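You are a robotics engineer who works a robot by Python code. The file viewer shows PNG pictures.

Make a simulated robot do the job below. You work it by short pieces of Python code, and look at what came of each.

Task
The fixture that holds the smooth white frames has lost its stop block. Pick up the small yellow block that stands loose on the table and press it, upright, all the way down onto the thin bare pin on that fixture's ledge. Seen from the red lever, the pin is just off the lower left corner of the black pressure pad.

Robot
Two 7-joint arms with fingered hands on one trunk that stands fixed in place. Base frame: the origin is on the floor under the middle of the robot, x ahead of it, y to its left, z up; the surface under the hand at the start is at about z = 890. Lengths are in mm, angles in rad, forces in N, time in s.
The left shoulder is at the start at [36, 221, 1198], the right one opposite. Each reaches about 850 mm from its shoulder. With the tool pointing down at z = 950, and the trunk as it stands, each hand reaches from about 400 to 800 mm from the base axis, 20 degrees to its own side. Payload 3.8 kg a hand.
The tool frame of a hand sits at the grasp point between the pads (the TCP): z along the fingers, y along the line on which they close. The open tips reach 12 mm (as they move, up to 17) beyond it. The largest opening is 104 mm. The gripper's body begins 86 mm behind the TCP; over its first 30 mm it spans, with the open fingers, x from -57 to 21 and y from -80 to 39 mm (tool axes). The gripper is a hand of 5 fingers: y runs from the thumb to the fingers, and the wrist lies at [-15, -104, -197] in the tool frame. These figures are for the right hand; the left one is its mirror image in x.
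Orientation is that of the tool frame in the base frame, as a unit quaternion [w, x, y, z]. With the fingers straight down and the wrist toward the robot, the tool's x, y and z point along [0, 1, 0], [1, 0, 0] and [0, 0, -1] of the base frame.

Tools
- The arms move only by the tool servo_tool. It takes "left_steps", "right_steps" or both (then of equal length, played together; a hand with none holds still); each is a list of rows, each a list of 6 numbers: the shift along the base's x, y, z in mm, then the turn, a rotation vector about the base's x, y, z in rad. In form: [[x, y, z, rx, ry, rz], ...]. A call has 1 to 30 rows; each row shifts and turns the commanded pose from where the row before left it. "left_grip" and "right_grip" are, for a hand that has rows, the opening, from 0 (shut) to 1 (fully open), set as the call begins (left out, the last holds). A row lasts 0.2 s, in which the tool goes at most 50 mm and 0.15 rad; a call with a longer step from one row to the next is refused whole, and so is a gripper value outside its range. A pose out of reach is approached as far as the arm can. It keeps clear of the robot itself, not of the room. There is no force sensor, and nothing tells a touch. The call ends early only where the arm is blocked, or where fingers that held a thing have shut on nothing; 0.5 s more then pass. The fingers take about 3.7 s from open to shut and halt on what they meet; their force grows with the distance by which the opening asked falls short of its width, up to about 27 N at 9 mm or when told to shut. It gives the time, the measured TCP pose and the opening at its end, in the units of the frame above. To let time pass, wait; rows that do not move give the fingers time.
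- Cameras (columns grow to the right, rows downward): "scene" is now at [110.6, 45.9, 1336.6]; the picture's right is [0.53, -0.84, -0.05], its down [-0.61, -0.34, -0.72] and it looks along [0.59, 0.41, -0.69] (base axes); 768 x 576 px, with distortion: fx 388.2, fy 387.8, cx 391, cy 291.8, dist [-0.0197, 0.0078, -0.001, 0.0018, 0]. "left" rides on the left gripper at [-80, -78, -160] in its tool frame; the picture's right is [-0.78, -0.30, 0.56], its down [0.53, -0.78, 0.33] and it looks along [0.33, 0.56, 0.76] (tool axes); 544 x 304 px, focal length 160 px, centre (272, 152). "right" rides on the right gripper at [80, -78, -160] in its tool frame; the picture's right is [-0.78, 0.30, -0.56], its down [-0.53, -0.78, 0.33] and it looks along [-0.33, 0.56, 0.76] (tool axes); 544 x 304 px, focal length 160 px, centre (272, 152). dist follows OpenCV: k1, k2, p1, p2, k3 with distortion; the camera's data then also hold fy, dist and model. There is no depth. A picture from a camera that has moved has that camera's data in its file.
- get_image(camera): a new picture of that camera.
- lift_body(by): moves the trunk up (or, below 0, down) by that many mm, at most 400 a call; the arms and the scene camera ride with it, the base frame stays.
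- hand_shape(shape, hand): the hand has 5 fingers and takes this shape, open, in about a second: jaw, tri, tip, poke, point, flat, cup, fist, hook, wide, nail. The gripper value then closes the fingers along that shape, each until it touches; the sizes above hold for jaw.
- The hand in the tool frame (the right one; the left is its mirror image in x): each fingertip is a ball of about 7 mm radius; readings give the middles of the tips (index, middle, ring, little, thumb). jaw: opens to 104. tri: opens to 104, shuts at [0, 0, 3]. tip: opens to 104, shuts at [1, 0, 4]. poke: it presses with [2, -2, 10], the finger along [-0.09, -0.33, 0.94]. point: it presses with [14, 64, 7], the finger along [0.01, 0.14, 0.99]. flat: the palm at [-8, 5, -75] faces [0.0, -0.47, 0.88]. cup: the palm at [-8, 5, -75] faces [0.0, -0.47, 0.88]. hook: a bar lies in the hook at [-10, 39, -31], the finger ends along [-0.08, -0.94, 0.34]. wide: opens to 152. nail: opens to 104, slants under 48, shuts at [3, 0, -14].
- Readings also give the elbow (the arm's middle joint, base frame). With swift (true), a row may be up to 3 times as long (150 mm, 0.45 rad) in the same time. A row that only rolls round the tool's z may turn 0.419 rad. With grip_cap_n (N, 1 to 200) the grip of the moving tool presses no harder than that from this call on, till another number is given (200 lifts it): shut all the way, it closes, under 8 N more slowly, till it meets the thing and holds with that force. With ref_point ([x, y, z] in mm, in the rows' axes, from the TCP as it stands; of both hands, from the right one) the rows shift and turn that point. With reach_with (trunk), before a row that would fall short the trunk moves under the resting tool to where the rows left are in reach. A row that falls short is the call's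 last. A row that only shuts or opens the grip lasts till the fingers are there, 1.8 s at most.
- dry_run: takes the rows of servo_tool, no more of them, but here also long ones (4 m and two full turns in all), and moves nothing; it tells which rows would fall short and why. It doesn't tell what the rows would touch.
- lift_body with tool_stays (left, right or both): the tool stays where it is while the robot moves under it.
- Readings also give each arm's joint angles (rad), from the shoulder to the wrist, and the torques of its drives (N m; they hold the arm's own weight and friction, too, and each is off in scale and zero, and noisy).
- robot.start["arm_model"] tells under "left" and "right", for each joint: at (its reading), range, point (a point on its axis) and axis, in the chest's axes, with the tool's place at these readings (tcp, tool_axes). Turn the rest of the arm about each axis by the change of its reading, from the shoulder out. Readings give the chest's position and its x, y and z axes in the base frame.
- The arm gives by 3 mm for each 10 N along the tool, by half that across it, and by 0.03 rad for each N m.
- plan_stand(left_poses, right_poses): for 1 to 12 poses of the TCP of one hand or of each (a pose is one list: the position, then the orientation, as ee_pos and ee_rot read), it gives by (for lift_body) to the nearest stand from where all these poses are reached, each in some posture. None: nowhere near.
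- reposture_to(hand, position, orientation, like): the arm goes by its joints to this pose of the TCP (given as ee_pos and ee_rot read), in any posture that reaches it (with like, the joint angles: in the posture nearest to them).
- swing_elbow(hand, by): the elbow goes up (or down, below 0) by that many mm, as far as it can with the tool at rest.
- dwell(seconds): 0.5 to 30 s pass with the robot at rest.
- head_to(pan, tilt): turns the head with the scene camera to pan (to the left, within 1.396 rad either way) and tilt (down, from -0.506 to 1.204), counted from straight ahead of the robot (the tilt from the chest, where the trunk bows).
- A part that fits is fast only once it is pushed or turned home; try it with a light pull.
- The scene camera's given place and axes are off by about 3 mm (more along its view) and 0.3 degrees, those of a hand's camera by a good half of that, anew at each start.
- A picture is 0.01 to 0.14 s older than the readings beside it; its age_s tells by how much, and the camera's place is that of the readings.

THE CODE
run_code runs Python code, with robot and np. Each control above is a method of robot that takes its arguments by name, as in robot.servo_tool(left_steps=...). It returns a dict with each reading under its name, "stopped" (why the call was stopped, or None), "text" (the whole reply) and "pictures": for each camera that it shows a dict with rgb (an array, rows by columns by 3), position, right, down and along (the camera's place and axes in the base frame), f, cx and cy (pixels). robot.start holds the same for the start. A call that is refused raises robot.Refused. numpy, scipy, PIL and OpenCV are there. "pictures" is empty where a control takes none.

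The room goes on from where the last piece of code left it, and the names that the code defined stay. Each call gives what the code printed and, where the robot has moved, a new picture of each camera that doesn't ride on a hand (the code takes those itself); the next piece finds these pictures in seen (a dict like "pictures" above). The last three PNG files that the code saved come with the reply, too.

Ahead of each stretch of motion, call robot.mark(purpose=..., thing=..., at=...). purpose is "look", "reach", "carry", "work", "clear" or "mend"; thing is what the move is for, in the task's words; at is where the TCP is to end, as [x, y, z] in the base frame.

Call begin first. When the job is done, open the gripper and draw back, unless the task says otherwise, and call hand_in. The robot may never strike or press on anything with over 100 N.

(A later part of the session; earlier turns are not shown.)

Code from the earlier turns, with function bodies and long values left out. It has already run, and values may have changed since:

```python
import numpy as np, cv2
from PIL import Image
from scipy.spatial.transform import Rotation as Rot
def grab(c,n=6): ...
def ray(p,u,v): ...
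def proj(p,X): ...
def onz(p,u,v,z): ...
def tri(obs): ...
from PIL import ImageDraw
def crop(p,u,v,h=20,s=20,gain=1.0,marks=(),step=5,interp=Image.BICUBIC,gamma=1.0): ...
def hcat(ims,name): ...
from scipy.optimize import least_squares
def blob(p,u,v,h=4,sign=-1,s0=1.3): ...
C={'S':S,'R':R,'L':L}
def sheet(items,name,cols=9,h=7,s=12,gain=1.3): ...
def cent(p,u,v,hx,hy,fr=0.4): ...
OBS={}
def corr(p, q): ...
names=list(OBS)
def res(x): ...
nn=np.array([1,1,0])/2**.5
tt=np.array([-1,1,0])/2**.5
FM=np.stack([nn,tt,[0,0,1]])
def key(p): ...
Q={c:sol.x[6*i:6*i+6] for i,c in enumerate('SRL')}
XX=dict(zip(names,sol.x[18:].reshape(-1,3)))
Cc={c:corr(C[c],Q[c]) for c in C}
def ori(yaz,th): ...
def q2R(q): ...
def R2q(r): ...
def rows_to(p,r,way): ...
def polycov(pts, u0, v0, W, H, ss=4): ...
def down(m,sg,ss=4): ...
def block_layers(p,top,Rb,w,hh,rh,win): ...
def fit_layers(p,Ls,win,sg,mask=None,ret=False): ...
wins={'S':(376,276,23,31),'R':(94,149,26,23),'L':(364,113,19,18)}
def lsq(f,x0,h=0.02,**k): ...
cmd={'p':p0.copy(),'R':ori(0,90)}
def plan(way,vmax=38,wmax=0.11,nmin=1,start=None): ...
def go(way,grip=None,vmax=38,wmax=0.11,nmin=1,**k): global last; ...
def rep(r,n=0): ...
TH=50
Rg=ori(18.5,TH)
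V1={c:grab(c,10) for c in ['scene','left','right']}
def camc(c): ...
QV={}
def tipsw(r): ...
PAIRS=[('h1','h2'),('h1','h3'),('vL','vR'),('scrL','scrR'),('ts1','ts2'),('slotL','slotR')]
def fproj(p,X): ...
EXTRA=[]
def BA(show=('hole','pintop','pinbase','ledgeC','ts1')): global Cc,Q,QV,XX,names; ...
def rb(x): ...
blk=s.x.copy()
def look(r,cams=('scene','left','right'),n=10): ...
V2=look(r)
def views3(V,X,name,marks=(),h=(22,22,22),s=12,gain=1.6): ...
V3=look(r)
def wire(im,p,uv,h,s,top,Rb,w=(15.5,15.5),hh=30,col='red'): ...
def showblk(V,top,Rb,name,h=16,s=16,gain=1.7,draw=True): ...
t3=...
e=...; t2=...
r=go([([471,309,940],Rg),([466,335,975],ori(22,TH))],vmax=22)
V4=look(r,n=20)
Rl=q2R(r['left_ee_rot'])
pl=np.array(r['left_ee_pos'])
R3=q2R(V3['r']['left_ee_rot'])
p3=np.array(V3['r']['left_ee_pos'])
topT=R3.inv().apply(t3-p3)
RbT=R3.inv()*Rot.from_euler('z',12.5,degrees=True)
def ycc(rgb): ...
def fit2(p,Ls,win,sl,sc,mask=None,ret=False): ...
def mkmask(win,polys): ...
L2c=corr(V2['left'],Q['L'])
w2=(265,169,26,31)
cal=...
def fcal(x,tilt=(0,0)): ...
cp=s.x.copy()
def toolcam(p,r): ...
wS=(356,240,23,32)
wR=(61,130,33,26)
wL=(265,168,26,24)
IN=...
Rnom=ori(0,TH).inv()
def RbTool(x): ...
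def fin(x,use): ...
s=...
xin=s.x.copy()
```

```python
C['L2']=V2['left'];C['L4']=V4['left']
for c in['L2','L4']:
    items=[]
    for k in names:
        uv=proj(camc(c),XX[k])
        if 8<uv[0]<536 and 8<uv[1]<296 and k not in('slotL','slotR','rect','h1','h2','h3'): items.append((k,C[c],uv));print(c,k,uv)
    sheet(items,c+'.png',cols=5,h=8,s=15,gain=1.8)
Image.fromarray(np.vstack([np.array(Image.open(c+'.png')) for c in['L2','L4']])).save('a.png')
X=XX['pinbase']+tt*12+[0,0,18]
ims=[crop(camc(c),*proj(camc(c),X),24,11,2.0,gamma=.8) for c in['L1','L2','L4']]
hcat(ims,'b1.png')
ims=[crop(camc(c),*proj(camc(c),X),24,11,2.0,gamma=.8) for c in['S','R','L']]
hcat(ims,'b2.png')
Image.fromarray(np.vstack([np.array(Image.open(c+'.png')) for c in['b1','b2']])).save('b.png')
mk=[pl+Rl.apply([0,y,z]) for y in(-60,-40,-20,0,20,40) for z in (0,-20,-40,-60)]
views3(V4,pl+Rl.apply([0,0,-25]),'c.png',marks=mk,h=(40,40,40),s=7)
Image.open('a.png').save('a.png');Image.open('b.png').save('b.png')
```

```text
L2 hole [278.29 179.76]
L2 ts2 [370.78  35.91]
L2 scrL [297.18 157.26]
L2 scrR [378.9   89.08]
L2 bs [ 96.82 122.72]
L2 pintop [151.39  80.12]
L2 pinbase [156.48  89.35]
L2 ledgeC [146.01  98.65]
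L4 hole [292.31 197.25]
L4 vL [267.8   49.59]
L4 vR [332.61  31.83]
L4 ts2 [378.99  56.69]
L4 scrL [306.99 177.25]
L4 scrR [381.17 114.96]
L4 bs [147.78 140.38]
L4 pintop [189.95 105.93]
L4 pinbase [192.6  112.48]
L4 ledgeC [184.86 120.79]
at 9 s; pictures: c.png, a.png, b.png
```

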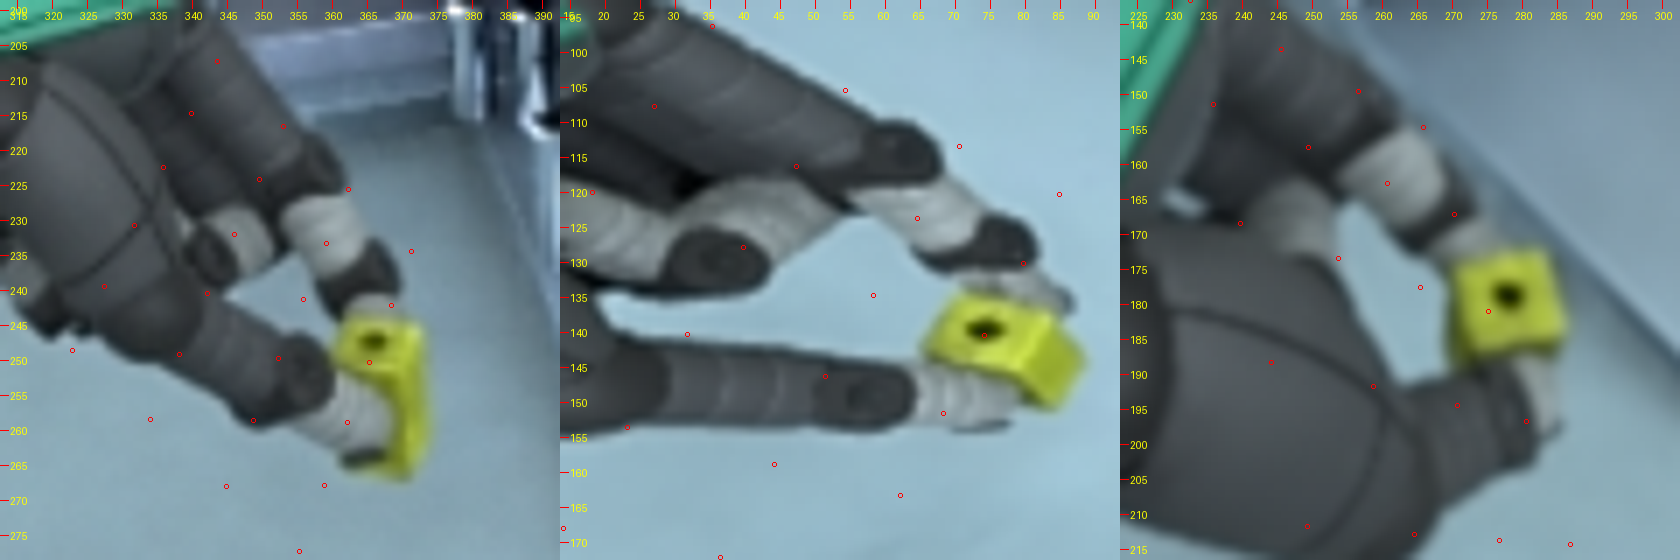

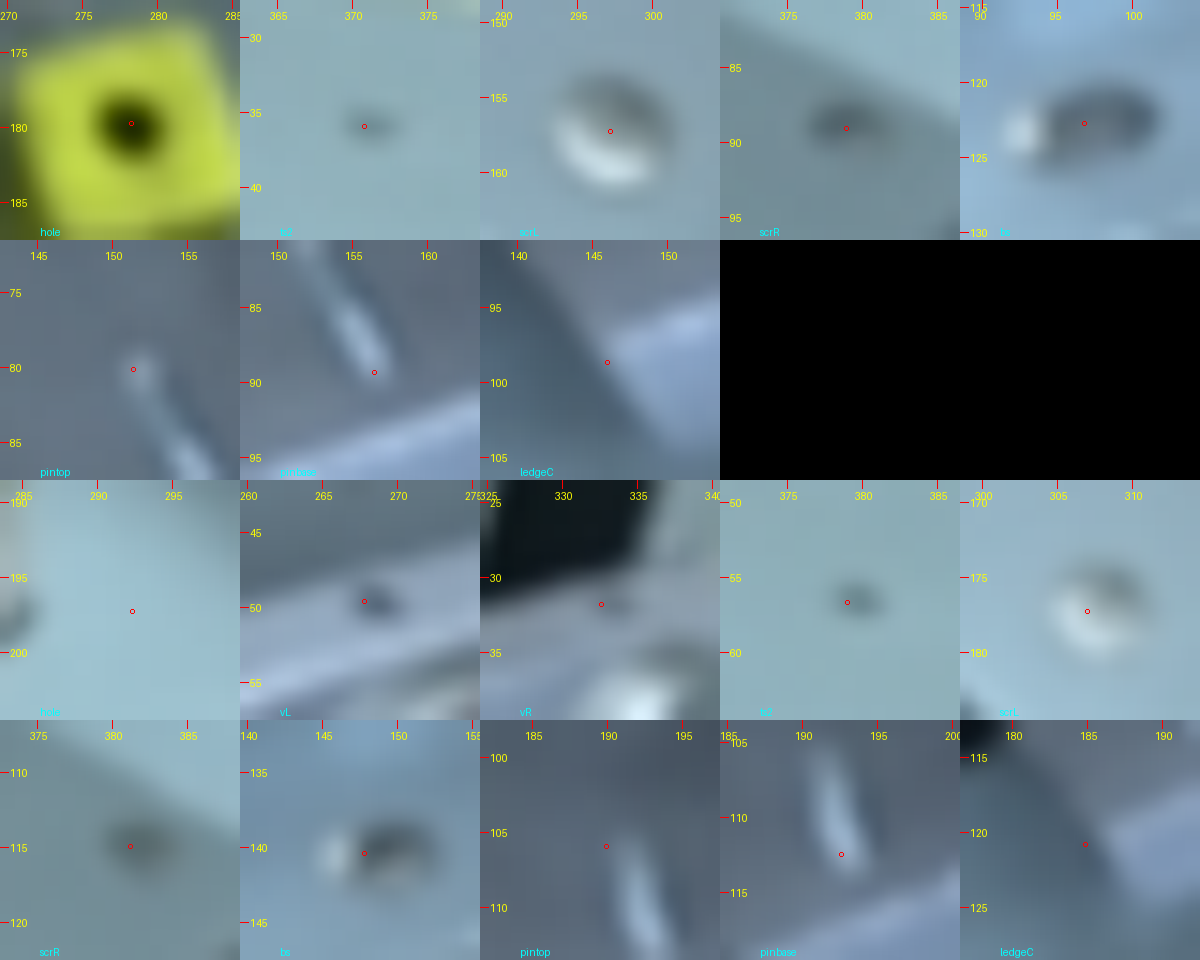

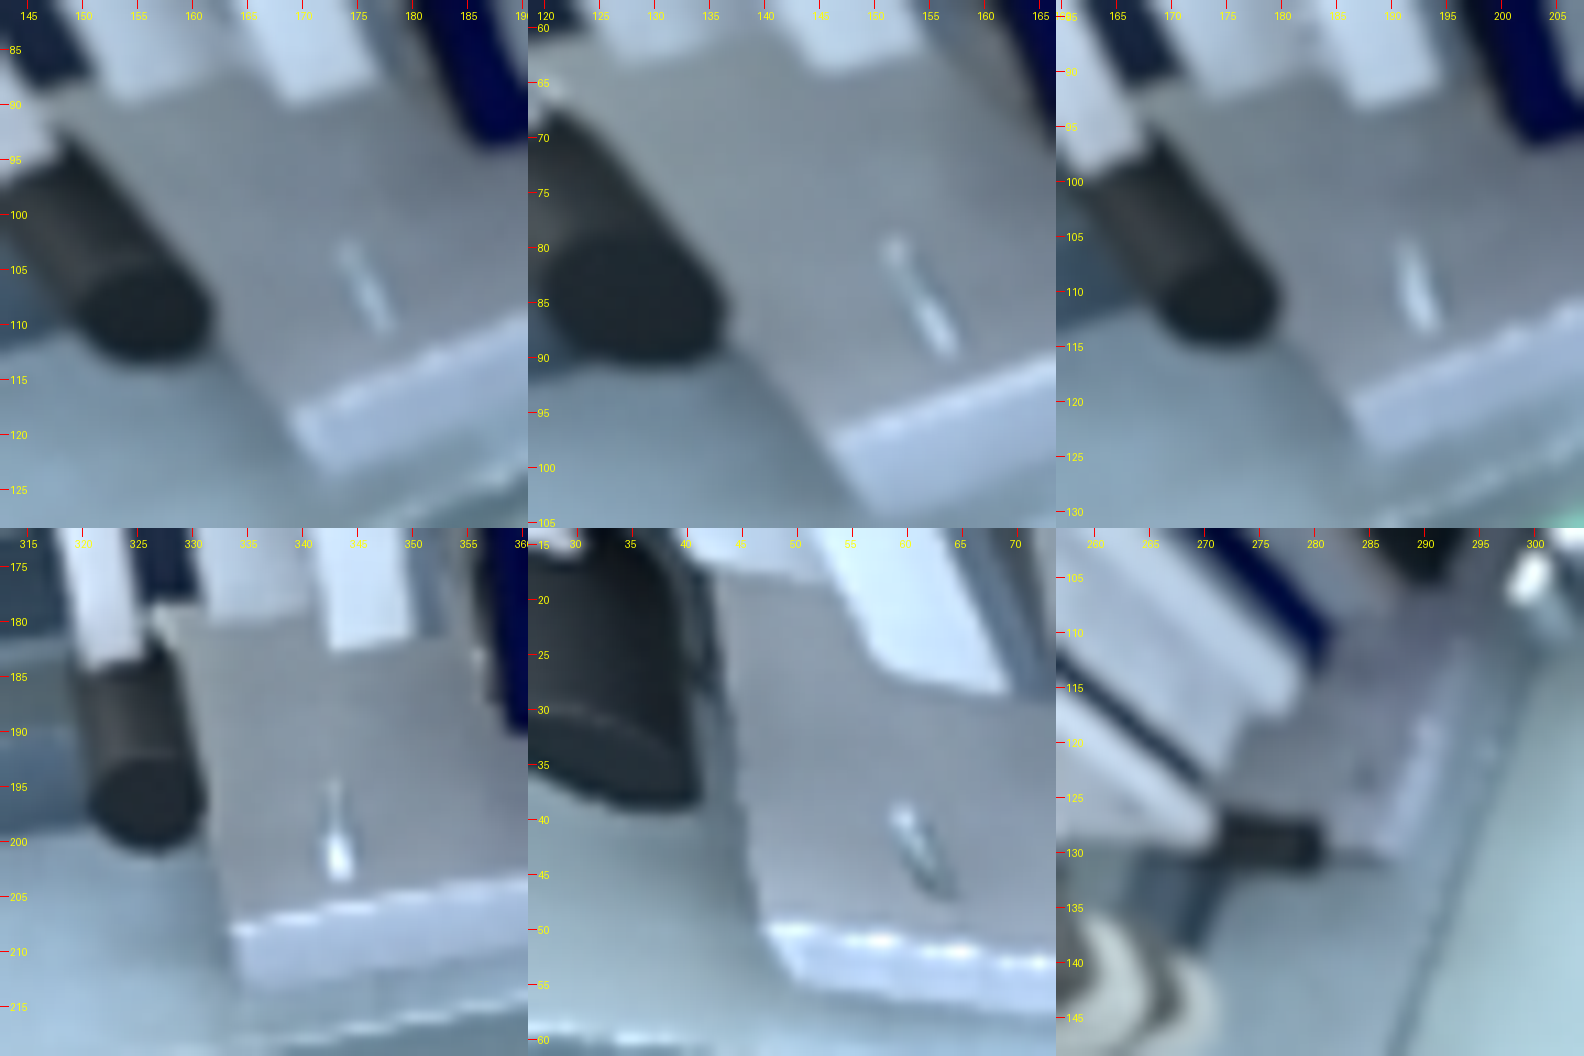

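```python
def add(c,lst):
    for k,uv,s_ in lst: OBS.setdefault(k,{})[c]=(np.array(uv,float),s_)
def auto(c,off=(0,0),ks=(('h1',6,5),('h2',7,6),('h3',6,5),('rect',6,11),('slotL',14,8),('slotR',11,7))):
    for k,hx,hy in ks:
        uv=proj(camc(c),XX[k])+off
        if hx<uv[0]<543-hx and hy<uv[1]<303-hy:
            q=cent(C[c],*uv,hx,hy);print(c,k,q-uv)
            if np.linalg.norm(q-uv)<2:OBS[k][c]=(q,.15 if k[0]=='h' else .35)
add('L2',[('hole',(278.1,179.9),.2),('ts2',(371.2,35.8),.25),('scrL',(297.2,157.2),.3),('scrR',(379.1,88.9),.4),('bs',(96.7,123.3),.4),('pintop',(151.8,80.3),.4),('pinbase',(156.6,89.3),.6),('ledgeC',(145.3,97.7),.5)]);auto('L2')
add('L4',[('vL',(268.6,49.7),.25),('vR',(333.3,31.7),.3),('ts2',(379.8,56.6),.25),('scrL',(307.9,177.0),.3),('scrR',(381.8,114.8),.4),('bs',(148.7,140.5),.4),('pintop',(191.3,106.2),.7),('pinbase',(193.3,112.9),.6),('ledgeC',(185.8,120.3),.5)]);auto('L4',(.8,0))
OBS['ledgeC']['L1']=(np.array([168.6,118.7]),.5)
for c,uv in dict(S=(325.7,196.7),R=(31.7,34.5),L1=(155.6,109),L2=(128.3,84.7),L4=(174.5,110.8)).items():add(c,[('cyl',uv,.4)])
for c,uv in dict(S=(342.5,182.6),R=(57.5,26.7),L1=(168.6,90.6),L2=(145,64.7),L4=(187.1,93.6),L=(277.5,118))  .items():add(c,[('wbL',uv,.5)])
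for c,uv in dict(S=(349.9,181.6),R=(69.7,28.6),L1=(177,88.3),L2=(155,62.2),L4=(194.8,91.6))  .items():add(c,[('wbR',uv,.5)])
PAIRS+= [('wbL','wbR'),('ledgeC','pinbase')]
EXTRA.append(lambda X:(X['wbL']-X['wbR'])@nn/.1)
sv=np.array([.7,.7,.7,.003,.003,.003])
BA(show=('hole','pintop','pinbase','ledgeC','cyl','wbL','wbR','ts1'))
for k in['ledgeC','cyl','wbL','wbR','pintop']:print(k,FM@(XX[k]-XX['pinbase']))
```

```text
L2 h1 [ 0.37 -0.01]
L2 h2 [0.91 0.12]
L2 h3 [ 0.9  -0.08]
L2 rect [ 0.07 -0.24]
L4 h1 [0.11 0.02]
L4 h2 [0.36 0.09]
L4 h3 [ 0.45 -0.02]
L4 rect [ 0.06 -0.25]
L4 slotL [-0.03  0.01]
L4 slotR [-0.19  0.02]
cost 20.45427529779729 dof 154
S [1.52 2.08 6.  ] [-0.05  0.02 -0.07]
R [ 0.2  -0.23 -3.12] [-0.    0.01  0.05]
L [ 0.05 -0.34  0.64] [-0.04 -0.05  0.01]
 v S [0.19 0.25 0.33] [-0.03  0.01 -0.04]
 v R [ 0.07 -0.08 -0.6 ] [-0.    0.01  0.05]
 v L [ 0.07 -0.1  -0.  ] [0.08 0.02 0.02]
 v L1 [-0.08 -0.1  -0.02] [-0.09  0.06  0.  ]
 v L2 [ 0.54 -0.06  0.4 ] [-0.   -0.05  0.  ]
 v L4 [-0.51  0.14 -0.25] [-0.03 -0.09 -0.01]
hole [473.14 302.99 918.09] [ 548.81 -120.32  918.09] sd [1.24 1.03 1.79]
pintop [641.21 517.85 928.92] [819.58 -87.23 928.92] sd [2.15 1.92 2.18]
pinbase [641.2  517.87 911.99] [819.58 -87.21 911.99] sd [2.15 1.92 2.26]
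ledgeC [615.28 524.11 911.98] [805.67 -64.46 911.98] sd [2.08 1.97 2.27]
cyl [614.96 538.21 934.47] [815.41 -54.27 934.47] sd [2.15 2.13 2.24]
wbL [653.38 523.96 948.66] [832.51 -91.51 948.66] sd [2.1  1.86 2.03]
wbR [664.46 512.88 948.64] [ 832.5  -107.18  948.64] sd [2.14 1.83 2.03]
ts1 [253.85 808.96 887.4 ] [751.52 392.52 887.4 ] sd [1.76 3.57 2.27]
ledgeC [-13.91  22.74  -0.01]
cyl [-4.17 32.93 22.48]
wbL [12.92 -4.3  36.67]
wbR [ 12.92 -19.97  36.65]
pintop [-0.   -0.02 16.93]
at 9 s; pictures: none, as the robot has not moved
```

```python
RbT=RbTool(np.r_[0,0,0,-5.3,1.5,-0.5]);topT=xin[:3].copy();HB=31.0
botT=topT+RbT.apply([0,0,-HB]);print(botT)
def pose_for(bottom,az):
    Rf=Rot.from_euler('z',az-5.3,degrees=True)*RbT.inv()
    return np.array(bottom,float)-Rf.apply(botT),Rf
pinxy=XX['pinbase']*[1,1,0]
w1=pose_for(pinxy-nn*85-tt*5+[0,0,945],85)
w2=pose_for(pinxy-nn*27+tt*3+[0,0,936],120)
w3=pose_for(pinxy+[0,0,934],120);w4=pose_for(pinxy+[0,0,912],120)
print(w1[0],w2[0],w3[0])
print(robot.dry_run(left_steps=rows_to(cmd['p'],cmd['R'],[w1,w2,w3,w4]))['text'])
robot.mark(purpose='carry',thing='small yellow block',at=[float(v) for v in w3[0].round()])
r=go([w1],vmax=30,wmax=.12)
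V5=look(r,n=20);C['L5']=V5['left']
Rl=q2R(r['left_ee_rot']);pl=np.array(r['left_ee_pos'])
showblk(V5,pl+Rl.apply(topT),Rl*RbT,'b.png')
Image.fromarray(V5['left']['rgb'].astype(np.uint8)).resize((1632,912),Image.BICUBIC).save('l.png')
```

```text
[14.49 -0.91 19.75]
[582.5  455.54 969.38] [617.49 500.75 960.38] [638.7  517.72 958.38]
every row is in reach
left fingertips at the last pose, as now bent (base frame): [[636.0, 529.0, 935.0], [601.0, 493.0, 975.0], [587.0, 482.0, 970.0], [577.0, 474.0, 966.0], [647.0, 507.0, 935.0]]
rows 12 t 10.6 stopped stopped in row 6 (left hand): the held thing left the tool; the commanded pose is now the measured one pos [518.3, 385.1, 972.0] err [-64.2  -70.44   2.62] roterr deg [  0.78   0.84 -36.36]
 w 0.0 tips [-3.0, 4.2, 3.5] [0.6, -4.7, 2.6] 
 q [-0.061, 0.817, 0.286, 2.084, 0.614, -1.098, 1.316] tau [7.57, 8.64, 5.59, 4.81, -0.37, 0.91, -0.14] elbow [35.8, 439.1, 1001.9] chest [-3.3, 0.4, 1202.3]
at 11 s; pictures: scene, b.png, l.png
```

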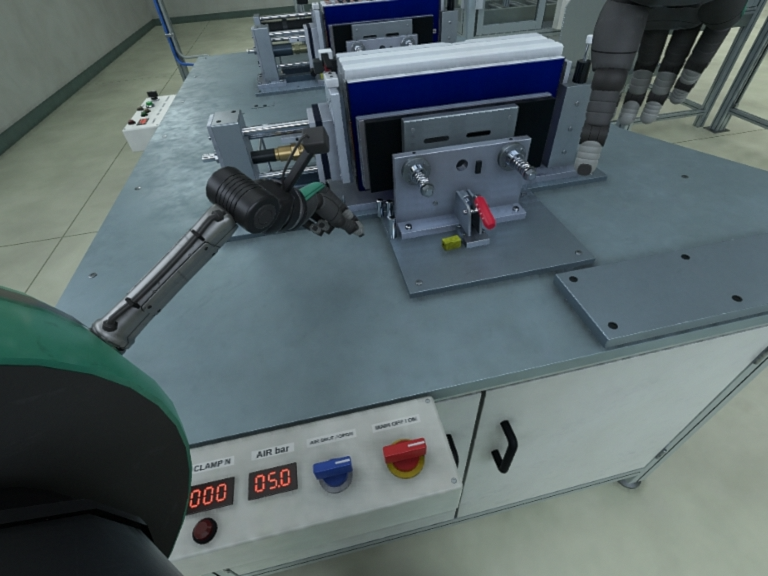

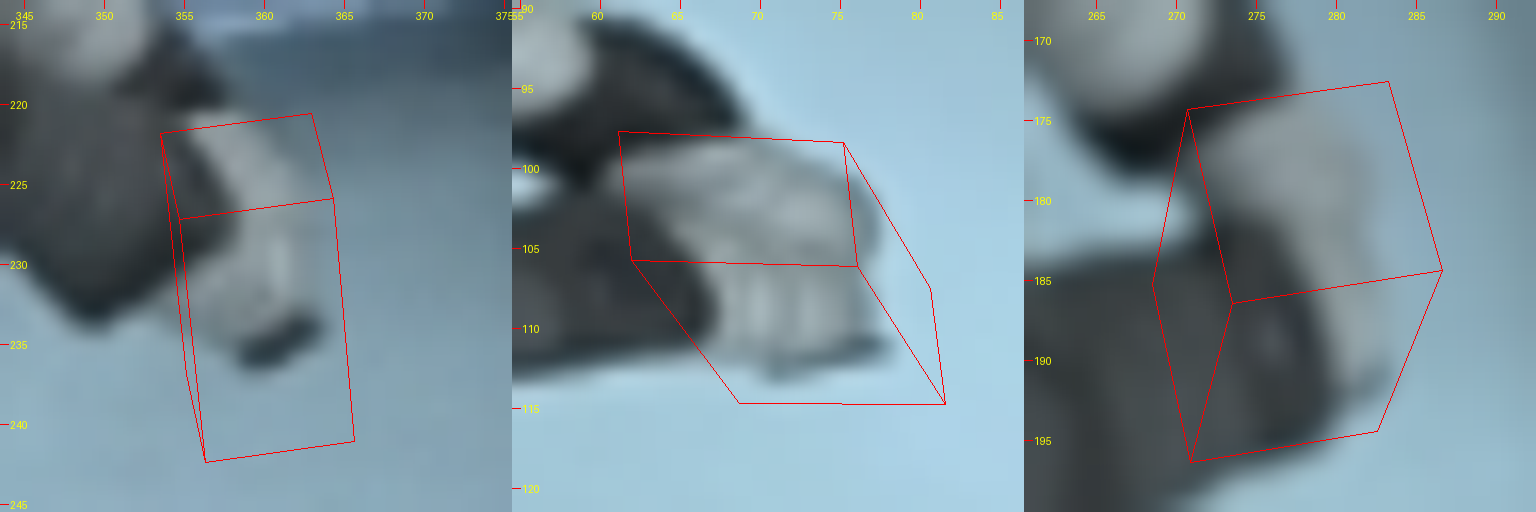

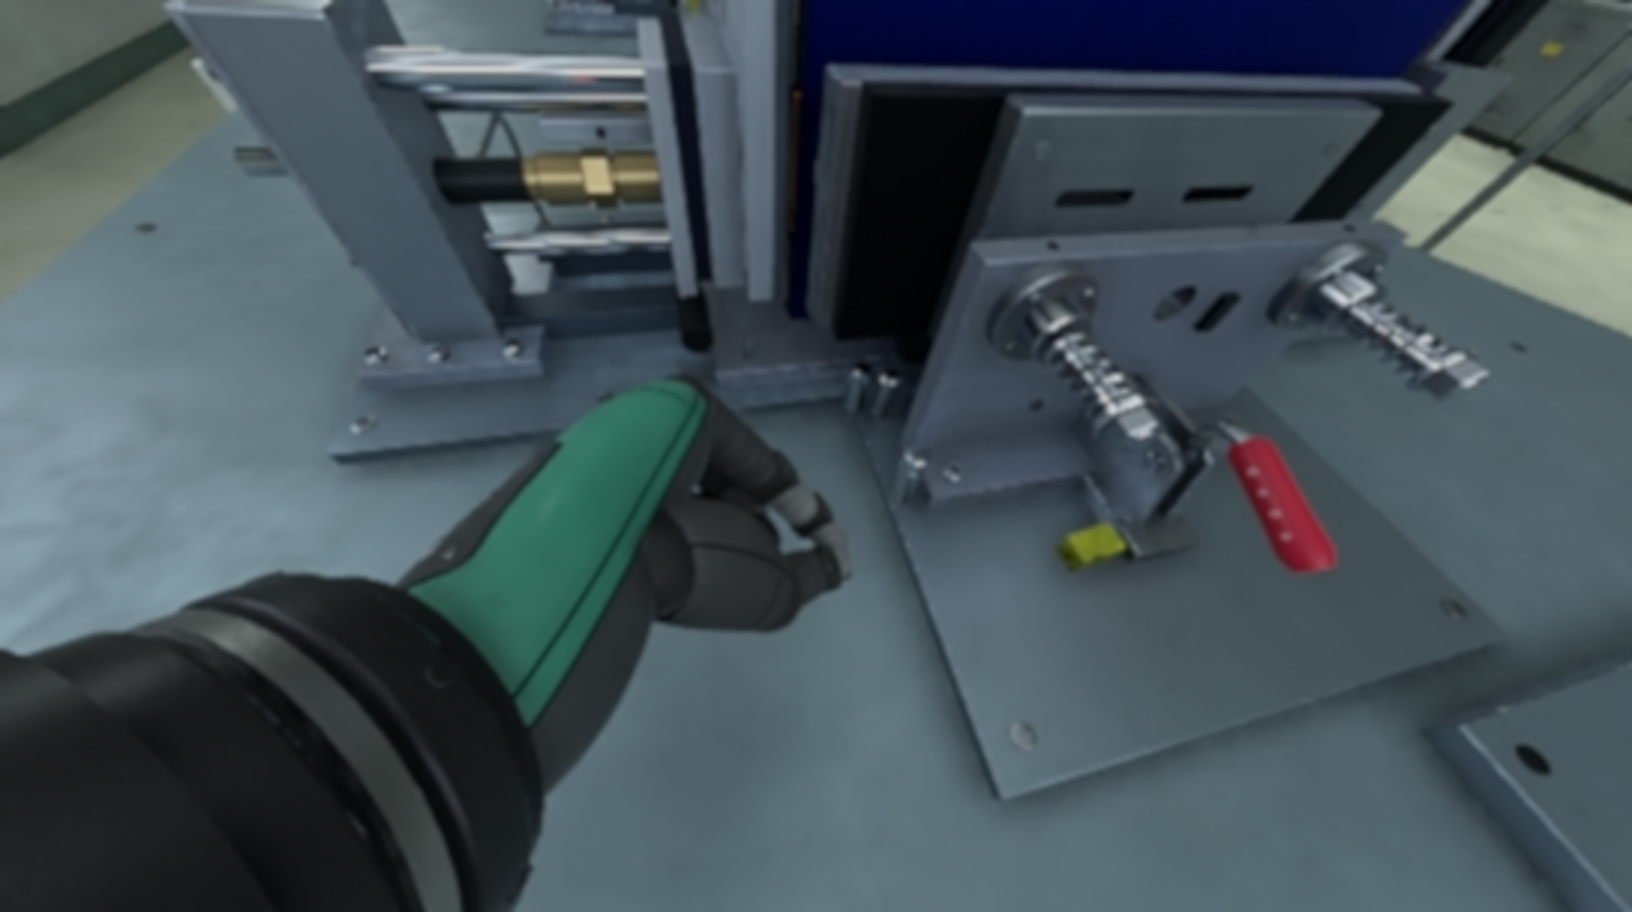

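```python
cmd['p']=np.array(r['left_ee_pos']);cmd['R']=q2R(r['left_ee_rot'])
S5,R5,L5=corr(V5['scene'],Q['S']+QV['S']),corr(V5['right'],Q['R']+QV['R']),camc('L5')
X=onz(S5,451.5,242.5,908);print(X,FM@X)
hcat([crop(p,*proj(p,X),17,15,1.8) for p in(S5,R5,L5)],'a.png')
X=pinxy-nn*160-tt*126+[0,0,1017]
hcat([crop(p,*proj(p,X),34,8,1.4) for p in(S5,R5,L5)],'b1.png')
hcat([crop(p,*proj(p,X),34,8,1.4) for p in(Cc['L'],Cc['L1'],Cc['L2'])],'b2.png')
Image.fromarray(np.vstack([np.array(Image.open(c+'.png')) for c in['b1','b2']])).save('b.png')
def feat_sheet(c,name,skip=('slotL','slotR','rect','h1','h2','h3','hole'),gain=1.8):
    items=[]
    for k in names:
        if (XX[k]-C[c]['position'])@C[c]['along']<0: continue
        uv=proj(camc(c),XX[k])
        if 8<uv[0]<536 and 8<uv[1]<296 and k not in skip: items.append((k,C[c],uv));print(c,k,uv)
    sheet(items,name,cols=5,h=9,s=16,gain=gain)
feat_sheet('L5','c.png')
Image.open('a.png').save('a.png')
```

```text
[631.33 268.54 908.  ] [ 636.31 -256.53  908.  ]
L5 vL [350.69  81.07]
L5 vR [449.46  75.39]
L5 ts2 [505.51 115.59]
L5 scrL [340.45 244.76]
L5 scrR [484.05 202.29]
L5 bs [201.   131.88]
L5 pintop [248.11 112.21]
L5 pinbase [248.38 118.53]
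L5 ledgeC [238.32 124.2 ]
L5 cyl [231.52 112.87]
L5 wbL [248.93  99.94]
L5 wbR [256.69  99.37]
at 11 s; pictures: b.png, c.png, a.png
```

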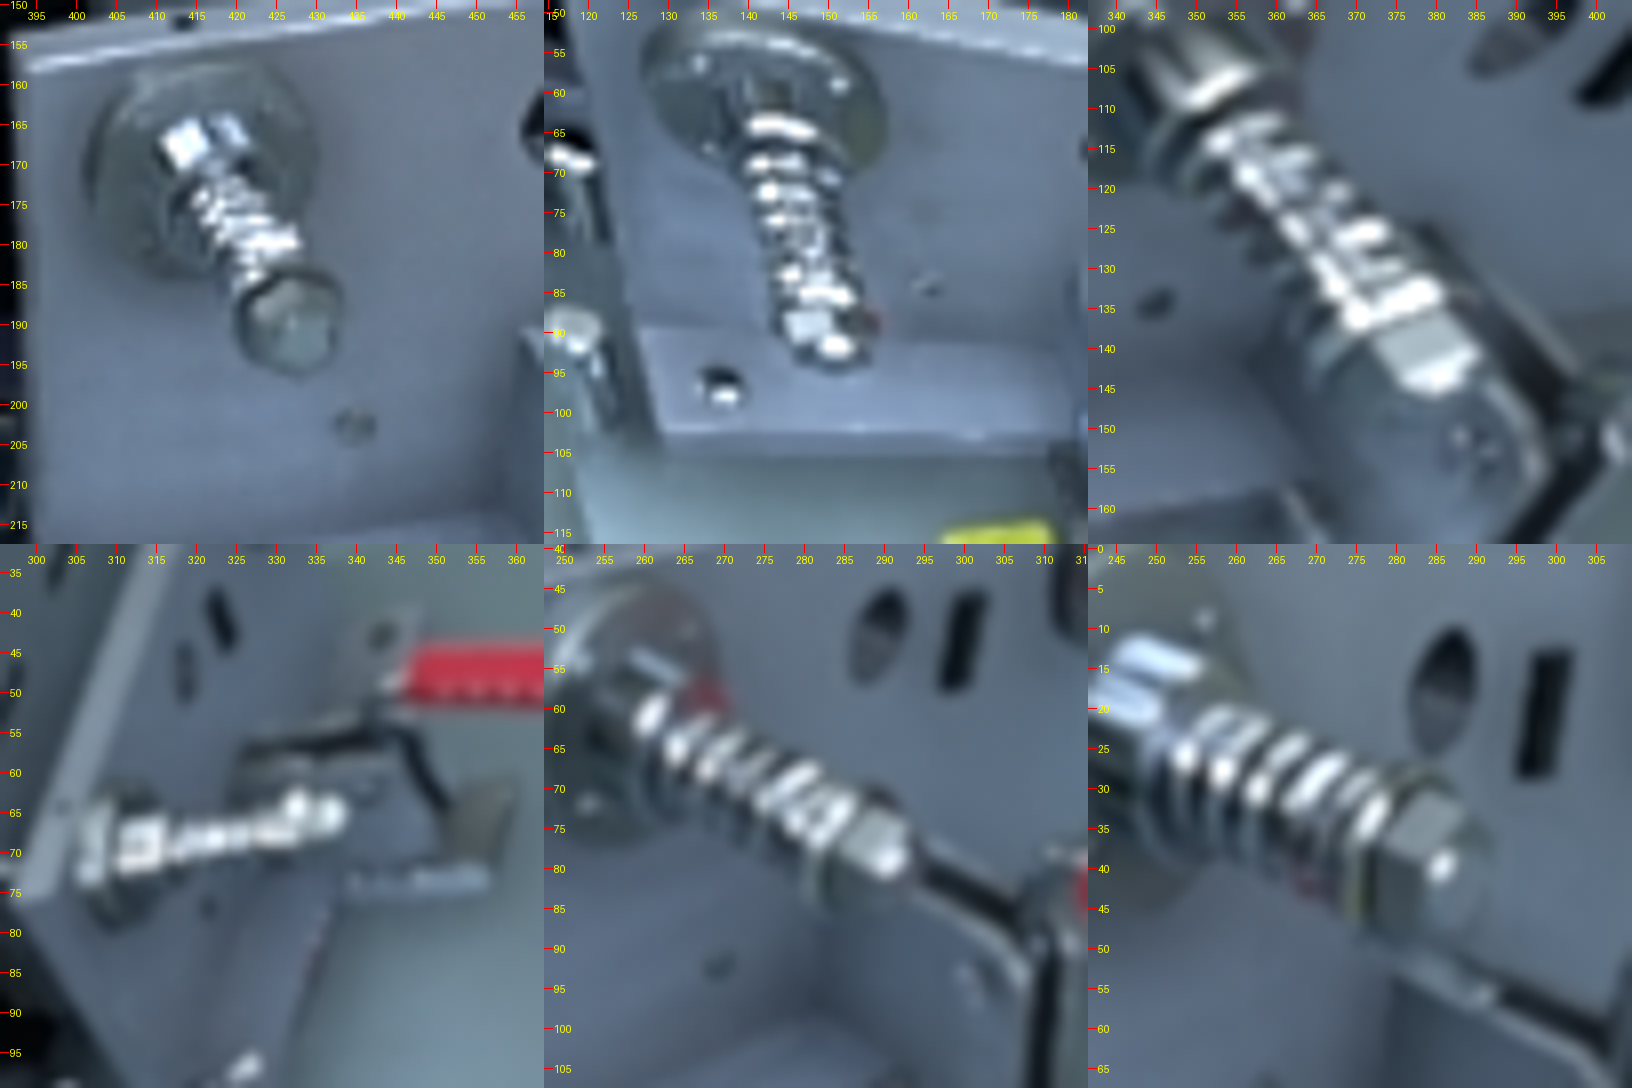

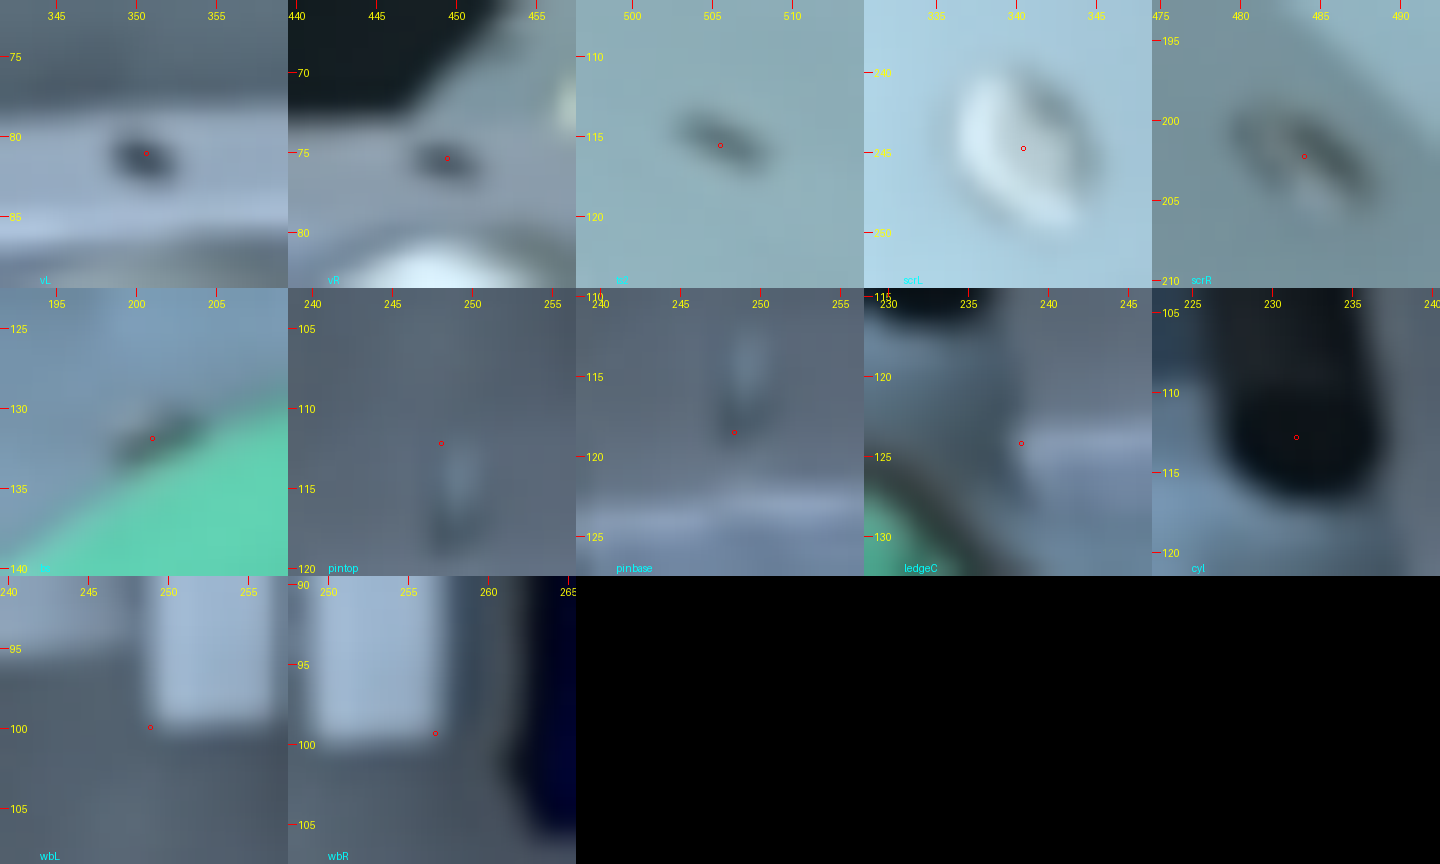

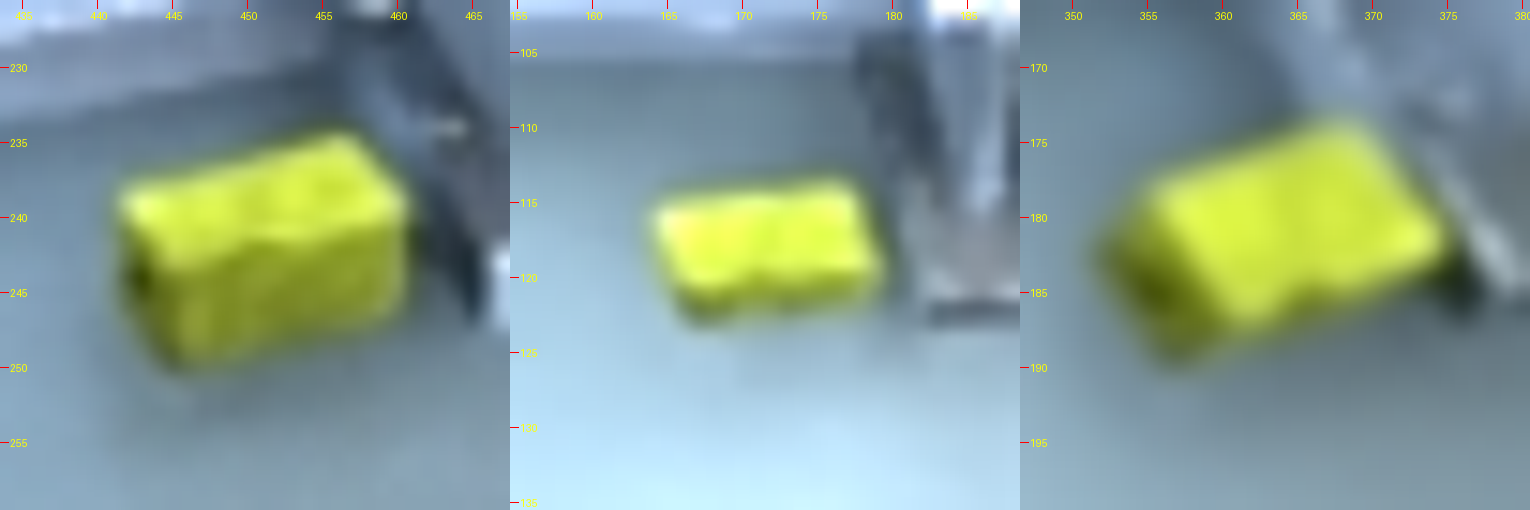

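```python
add('L5',[('vL',(350.4,81.4),.2),('vR',(449.4,75.7),.25),('ts2',(505.6,115.4),.25),('scrL',(340.2,244.8),.4),('scrR',(483.9,202.3),.4),('pinbase',(248.9,118),.6),('ledgeC',(238.2,123.9),.5),('cyl',(231.7,113),.4),('wbL',(249.0,100.1),.4),('wbR',(256.9,99.8),.4)])
auto('L5',ks=(('h1',10,9),('rect',12,11),('slotL',17,7),('slotR',16,7)))
BA(show=('hole','pintop','pinbase','ledgeC','cyl','wbL','wbR','ts1','scrL'))
L5=Cc['L5']
def relocate(p,k,feats):
    # refine a scene/right view against known dark features
    pc=corr(p,Q[k]+QV[k]);ob=[]
    for n_,hx,hy in feats:
        uv=proj(pc,XX[n_]);q=cent(p,*uv,hx,hy)
        if np.linalg.norm(q-uv)<2.5: ob.append((XX[n_],q))
    s=least_squares(lambda q:np.r_[np.concatenate([(fproj(corr(p,Q[k]+q),X)[0]-uv)/.2 for X,uv in ob]),q/sv],np.zeros(6),x_scale='jac')
    print(k,len(ob),s.cost,s.x[:3],np.degrees(s.x[3:]));return corr(p,Q[k]+s.x)
FS=[('h1',9,9),('h2',9,9),('h3',10,8),('rect',9,9),('slotL',16,8),('slotR',16,8)]
FR=[('h1',5,5),('h2',5,5),('h3',4,4),('rect',7,7),('slotL',16,7),('slotR',13,6)]
S5=relocate(V5['scene'],'S',FS);R5=relocate(V5['right'],'R',FR)
def Rlie(az):  # block z axis (near end) points along azimuth az
    a=np.radians(az);z=np.array([np.cos(a),np.sin(a),0]);y=np.array([0,0,1.]);return Rot.from_matrix(np.stack([np.cross(y,z),y,z],1))
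LY=[(S5,(437,232,26,22),0),(R5,(160,110,21,17),1),(L5,(348,171,28,22),2)]
def fl(x):
    return np.concatenate([fit2(p,block_layers(p,x[:3],Rlie(x[3]),(cp[4],cp[4]),x[4],x[5],w),w,cp[7+2*i],cp[8+2*i]) for p,w,i in LY])
s=lsq(fl,np.r_[620,278,908,141,31,2.6]);print(s.x,np.sqrt(np.mean(s.fun**2)),FM@s.x[:3]);lie=s.x.copy()
hcat([wire(crop(p,*proj(p,lie[:3]-tt*15),17,15,1.8),p,proj(p,lie[:3]-tt*15),17,15,lie[:3],Rlie(lie[3]),(15.8,15.8),lie[4]) for p in(S5,R5,L5)],'a.png')
def T(n_,ob):
    X,e=tri(ob);print(n_,FM@X,e);return X
rodend=T('rod end',[(S5,427.8,190.5),(R5,151.5,92),(L5,380.5,148),(Cc['L1'],290,81),(Cc['L2'],287.5,42.5)])
T('lever tip',[(S5,490,224),(R5,199,123),(L5,439,188),(Cc['L1'],340,100.5),(Cc['L'],371,47)])
T('lever root',[(S5,479,197),(R5,194.5,100),(L5,416,149),(Cc['L1'],319,81),(Cc['L'],346,48)])
T('foot corner',[(S5,401.5,232),(R5,129.5,102.5),(L5,310,163.5)])
T('clamp base corner',[(S5,466,241.5),(R5,182.3,121.3),(L5,379,185.5)])
# hand geometry in the tool frame
tc=[toolcam(corr(V4[c],Q[k]),V4['r']) for c,k in[('scene','S'),('right','R'),('left','L')]]
t1=[toolcam(corr(V1[c],Q[k]),V1['r']) for c,k in[('scene','S'),('right','R'),('left','L')]]
t5=toolcam(S5,V5['r'])
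hcat([crop(V4['scene'],275,200,105,4,1.9,step=10),crop(V5['scene'],285,190,105,4,1.9,step=10)],'b.png')
hcat([crop(V2['right'],60,150,60,6,1.9,step=10),crop(V5['right'],60,110,60,6,1.9,step=10)],'c.png')
```

```text
L5 h1 [-0.44 -0.35]
L5 rect [-0.02 -0.18]
L5 slotL [0.14 0.14]
L5 slotR [-0.18  0.11]
cost 23.588340716558978 dof 182
S [1.54 2.12 6.  ] [-0.05  0.01 -0.07]
R [ 0.18 -0.22 -3.07] [0.   0.01 0.05]
L [ 0.02 -0.4   0.56] [-0.05 -0.07  0.01]
 v S [0.19 0.26 0.33] [-0.03  0.01 -0.04]
 v R [ 0.06 -0.07 -0.59] [0.   0.01 0.05]
 v L [ 0.09 -0.1   0.02] [0.08 0.03 0.02]
 v L1 [-0.1  -0.03  0.12] [-0.08  0.07 -0.  ]
 v L2 [0.52 0.03 0.53] [ 0.01 -0.04 -0.  ]
 v L4 [-0.53  0.22 -0.12] [-0.02 -0.09 -0.02]
 v L5 [ 0.03 -0.26 -0.44] [-0.04 -0.03  0.02]
hole [473.15 303.05 917.97] [ 548.86 -120.28  917.97] sd [1.06 0.9  1.69]
pintop [641.61 518.21 928.59] [820.11 -87.26 928.59] sd [1.92 1.69 2.06]
pinbase [641.6  518.22 911.74] [820.11 -87.24 911.74] sd [1.92 1.69 2.14]
ledgeC [615.56 524.52 911.73] [806.16 -64.38 911.73] sd [1.84 1.72 2.15]
cyl [614.97 538.29 934.39] [815.48 -54.22 934.39] sd [1.9  1.87 2.12]
wbL [653.19 523.91 948.66] [832.34 -91.41 948.66] sd [1.87 1.63 1.93]
wbR [664.3  512.8  948.62] [ 832.33 -107.12  948.62] sd [1.91 1.6  1.93]
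ts1 [253.82 809.3  887.22] [751.74 392.78 887.22] sd [1.58 3.18 2.1 ]
scrL [520.21 273.31 899.49] [ 561.11 -174.59  899.49] sd [1.17 0.94 1.74]
S 6 2.5173421981327015 [ 0.09  0.2  -0.22] [-0.04 -0.02 -0.04]
R 6 1.4561715844456433 [ 0.   -0.14 -0.28] [0.01 0.01 0.08]
[619.65 279.95 907.67 139.55  30.41   5.1 ] 4.166451967442204 [ 636.11 -240.2   907.67]
rod end [ 639.1  -211.99 1015.23] [2.07, 1.98, 2.93, 1.63, 0.84]
lever tip [ 588.49 -300.43  970.48] [0.56, 0.42, 0.35, 1.09, 1.55]
lever root [ 645.02 -301.94  984.09] [2.27, 0.59, 2.06, 2.96, 2.87]
foot corner [ 685.93 -176.71  911.52] [0.97, 2.85, 2.08]
clamp base corner [ 625.29 -278.12  912.42] [1.09, 0.32, 1.37]
at 11 s; pictures: a.png, b.png, c.png
```

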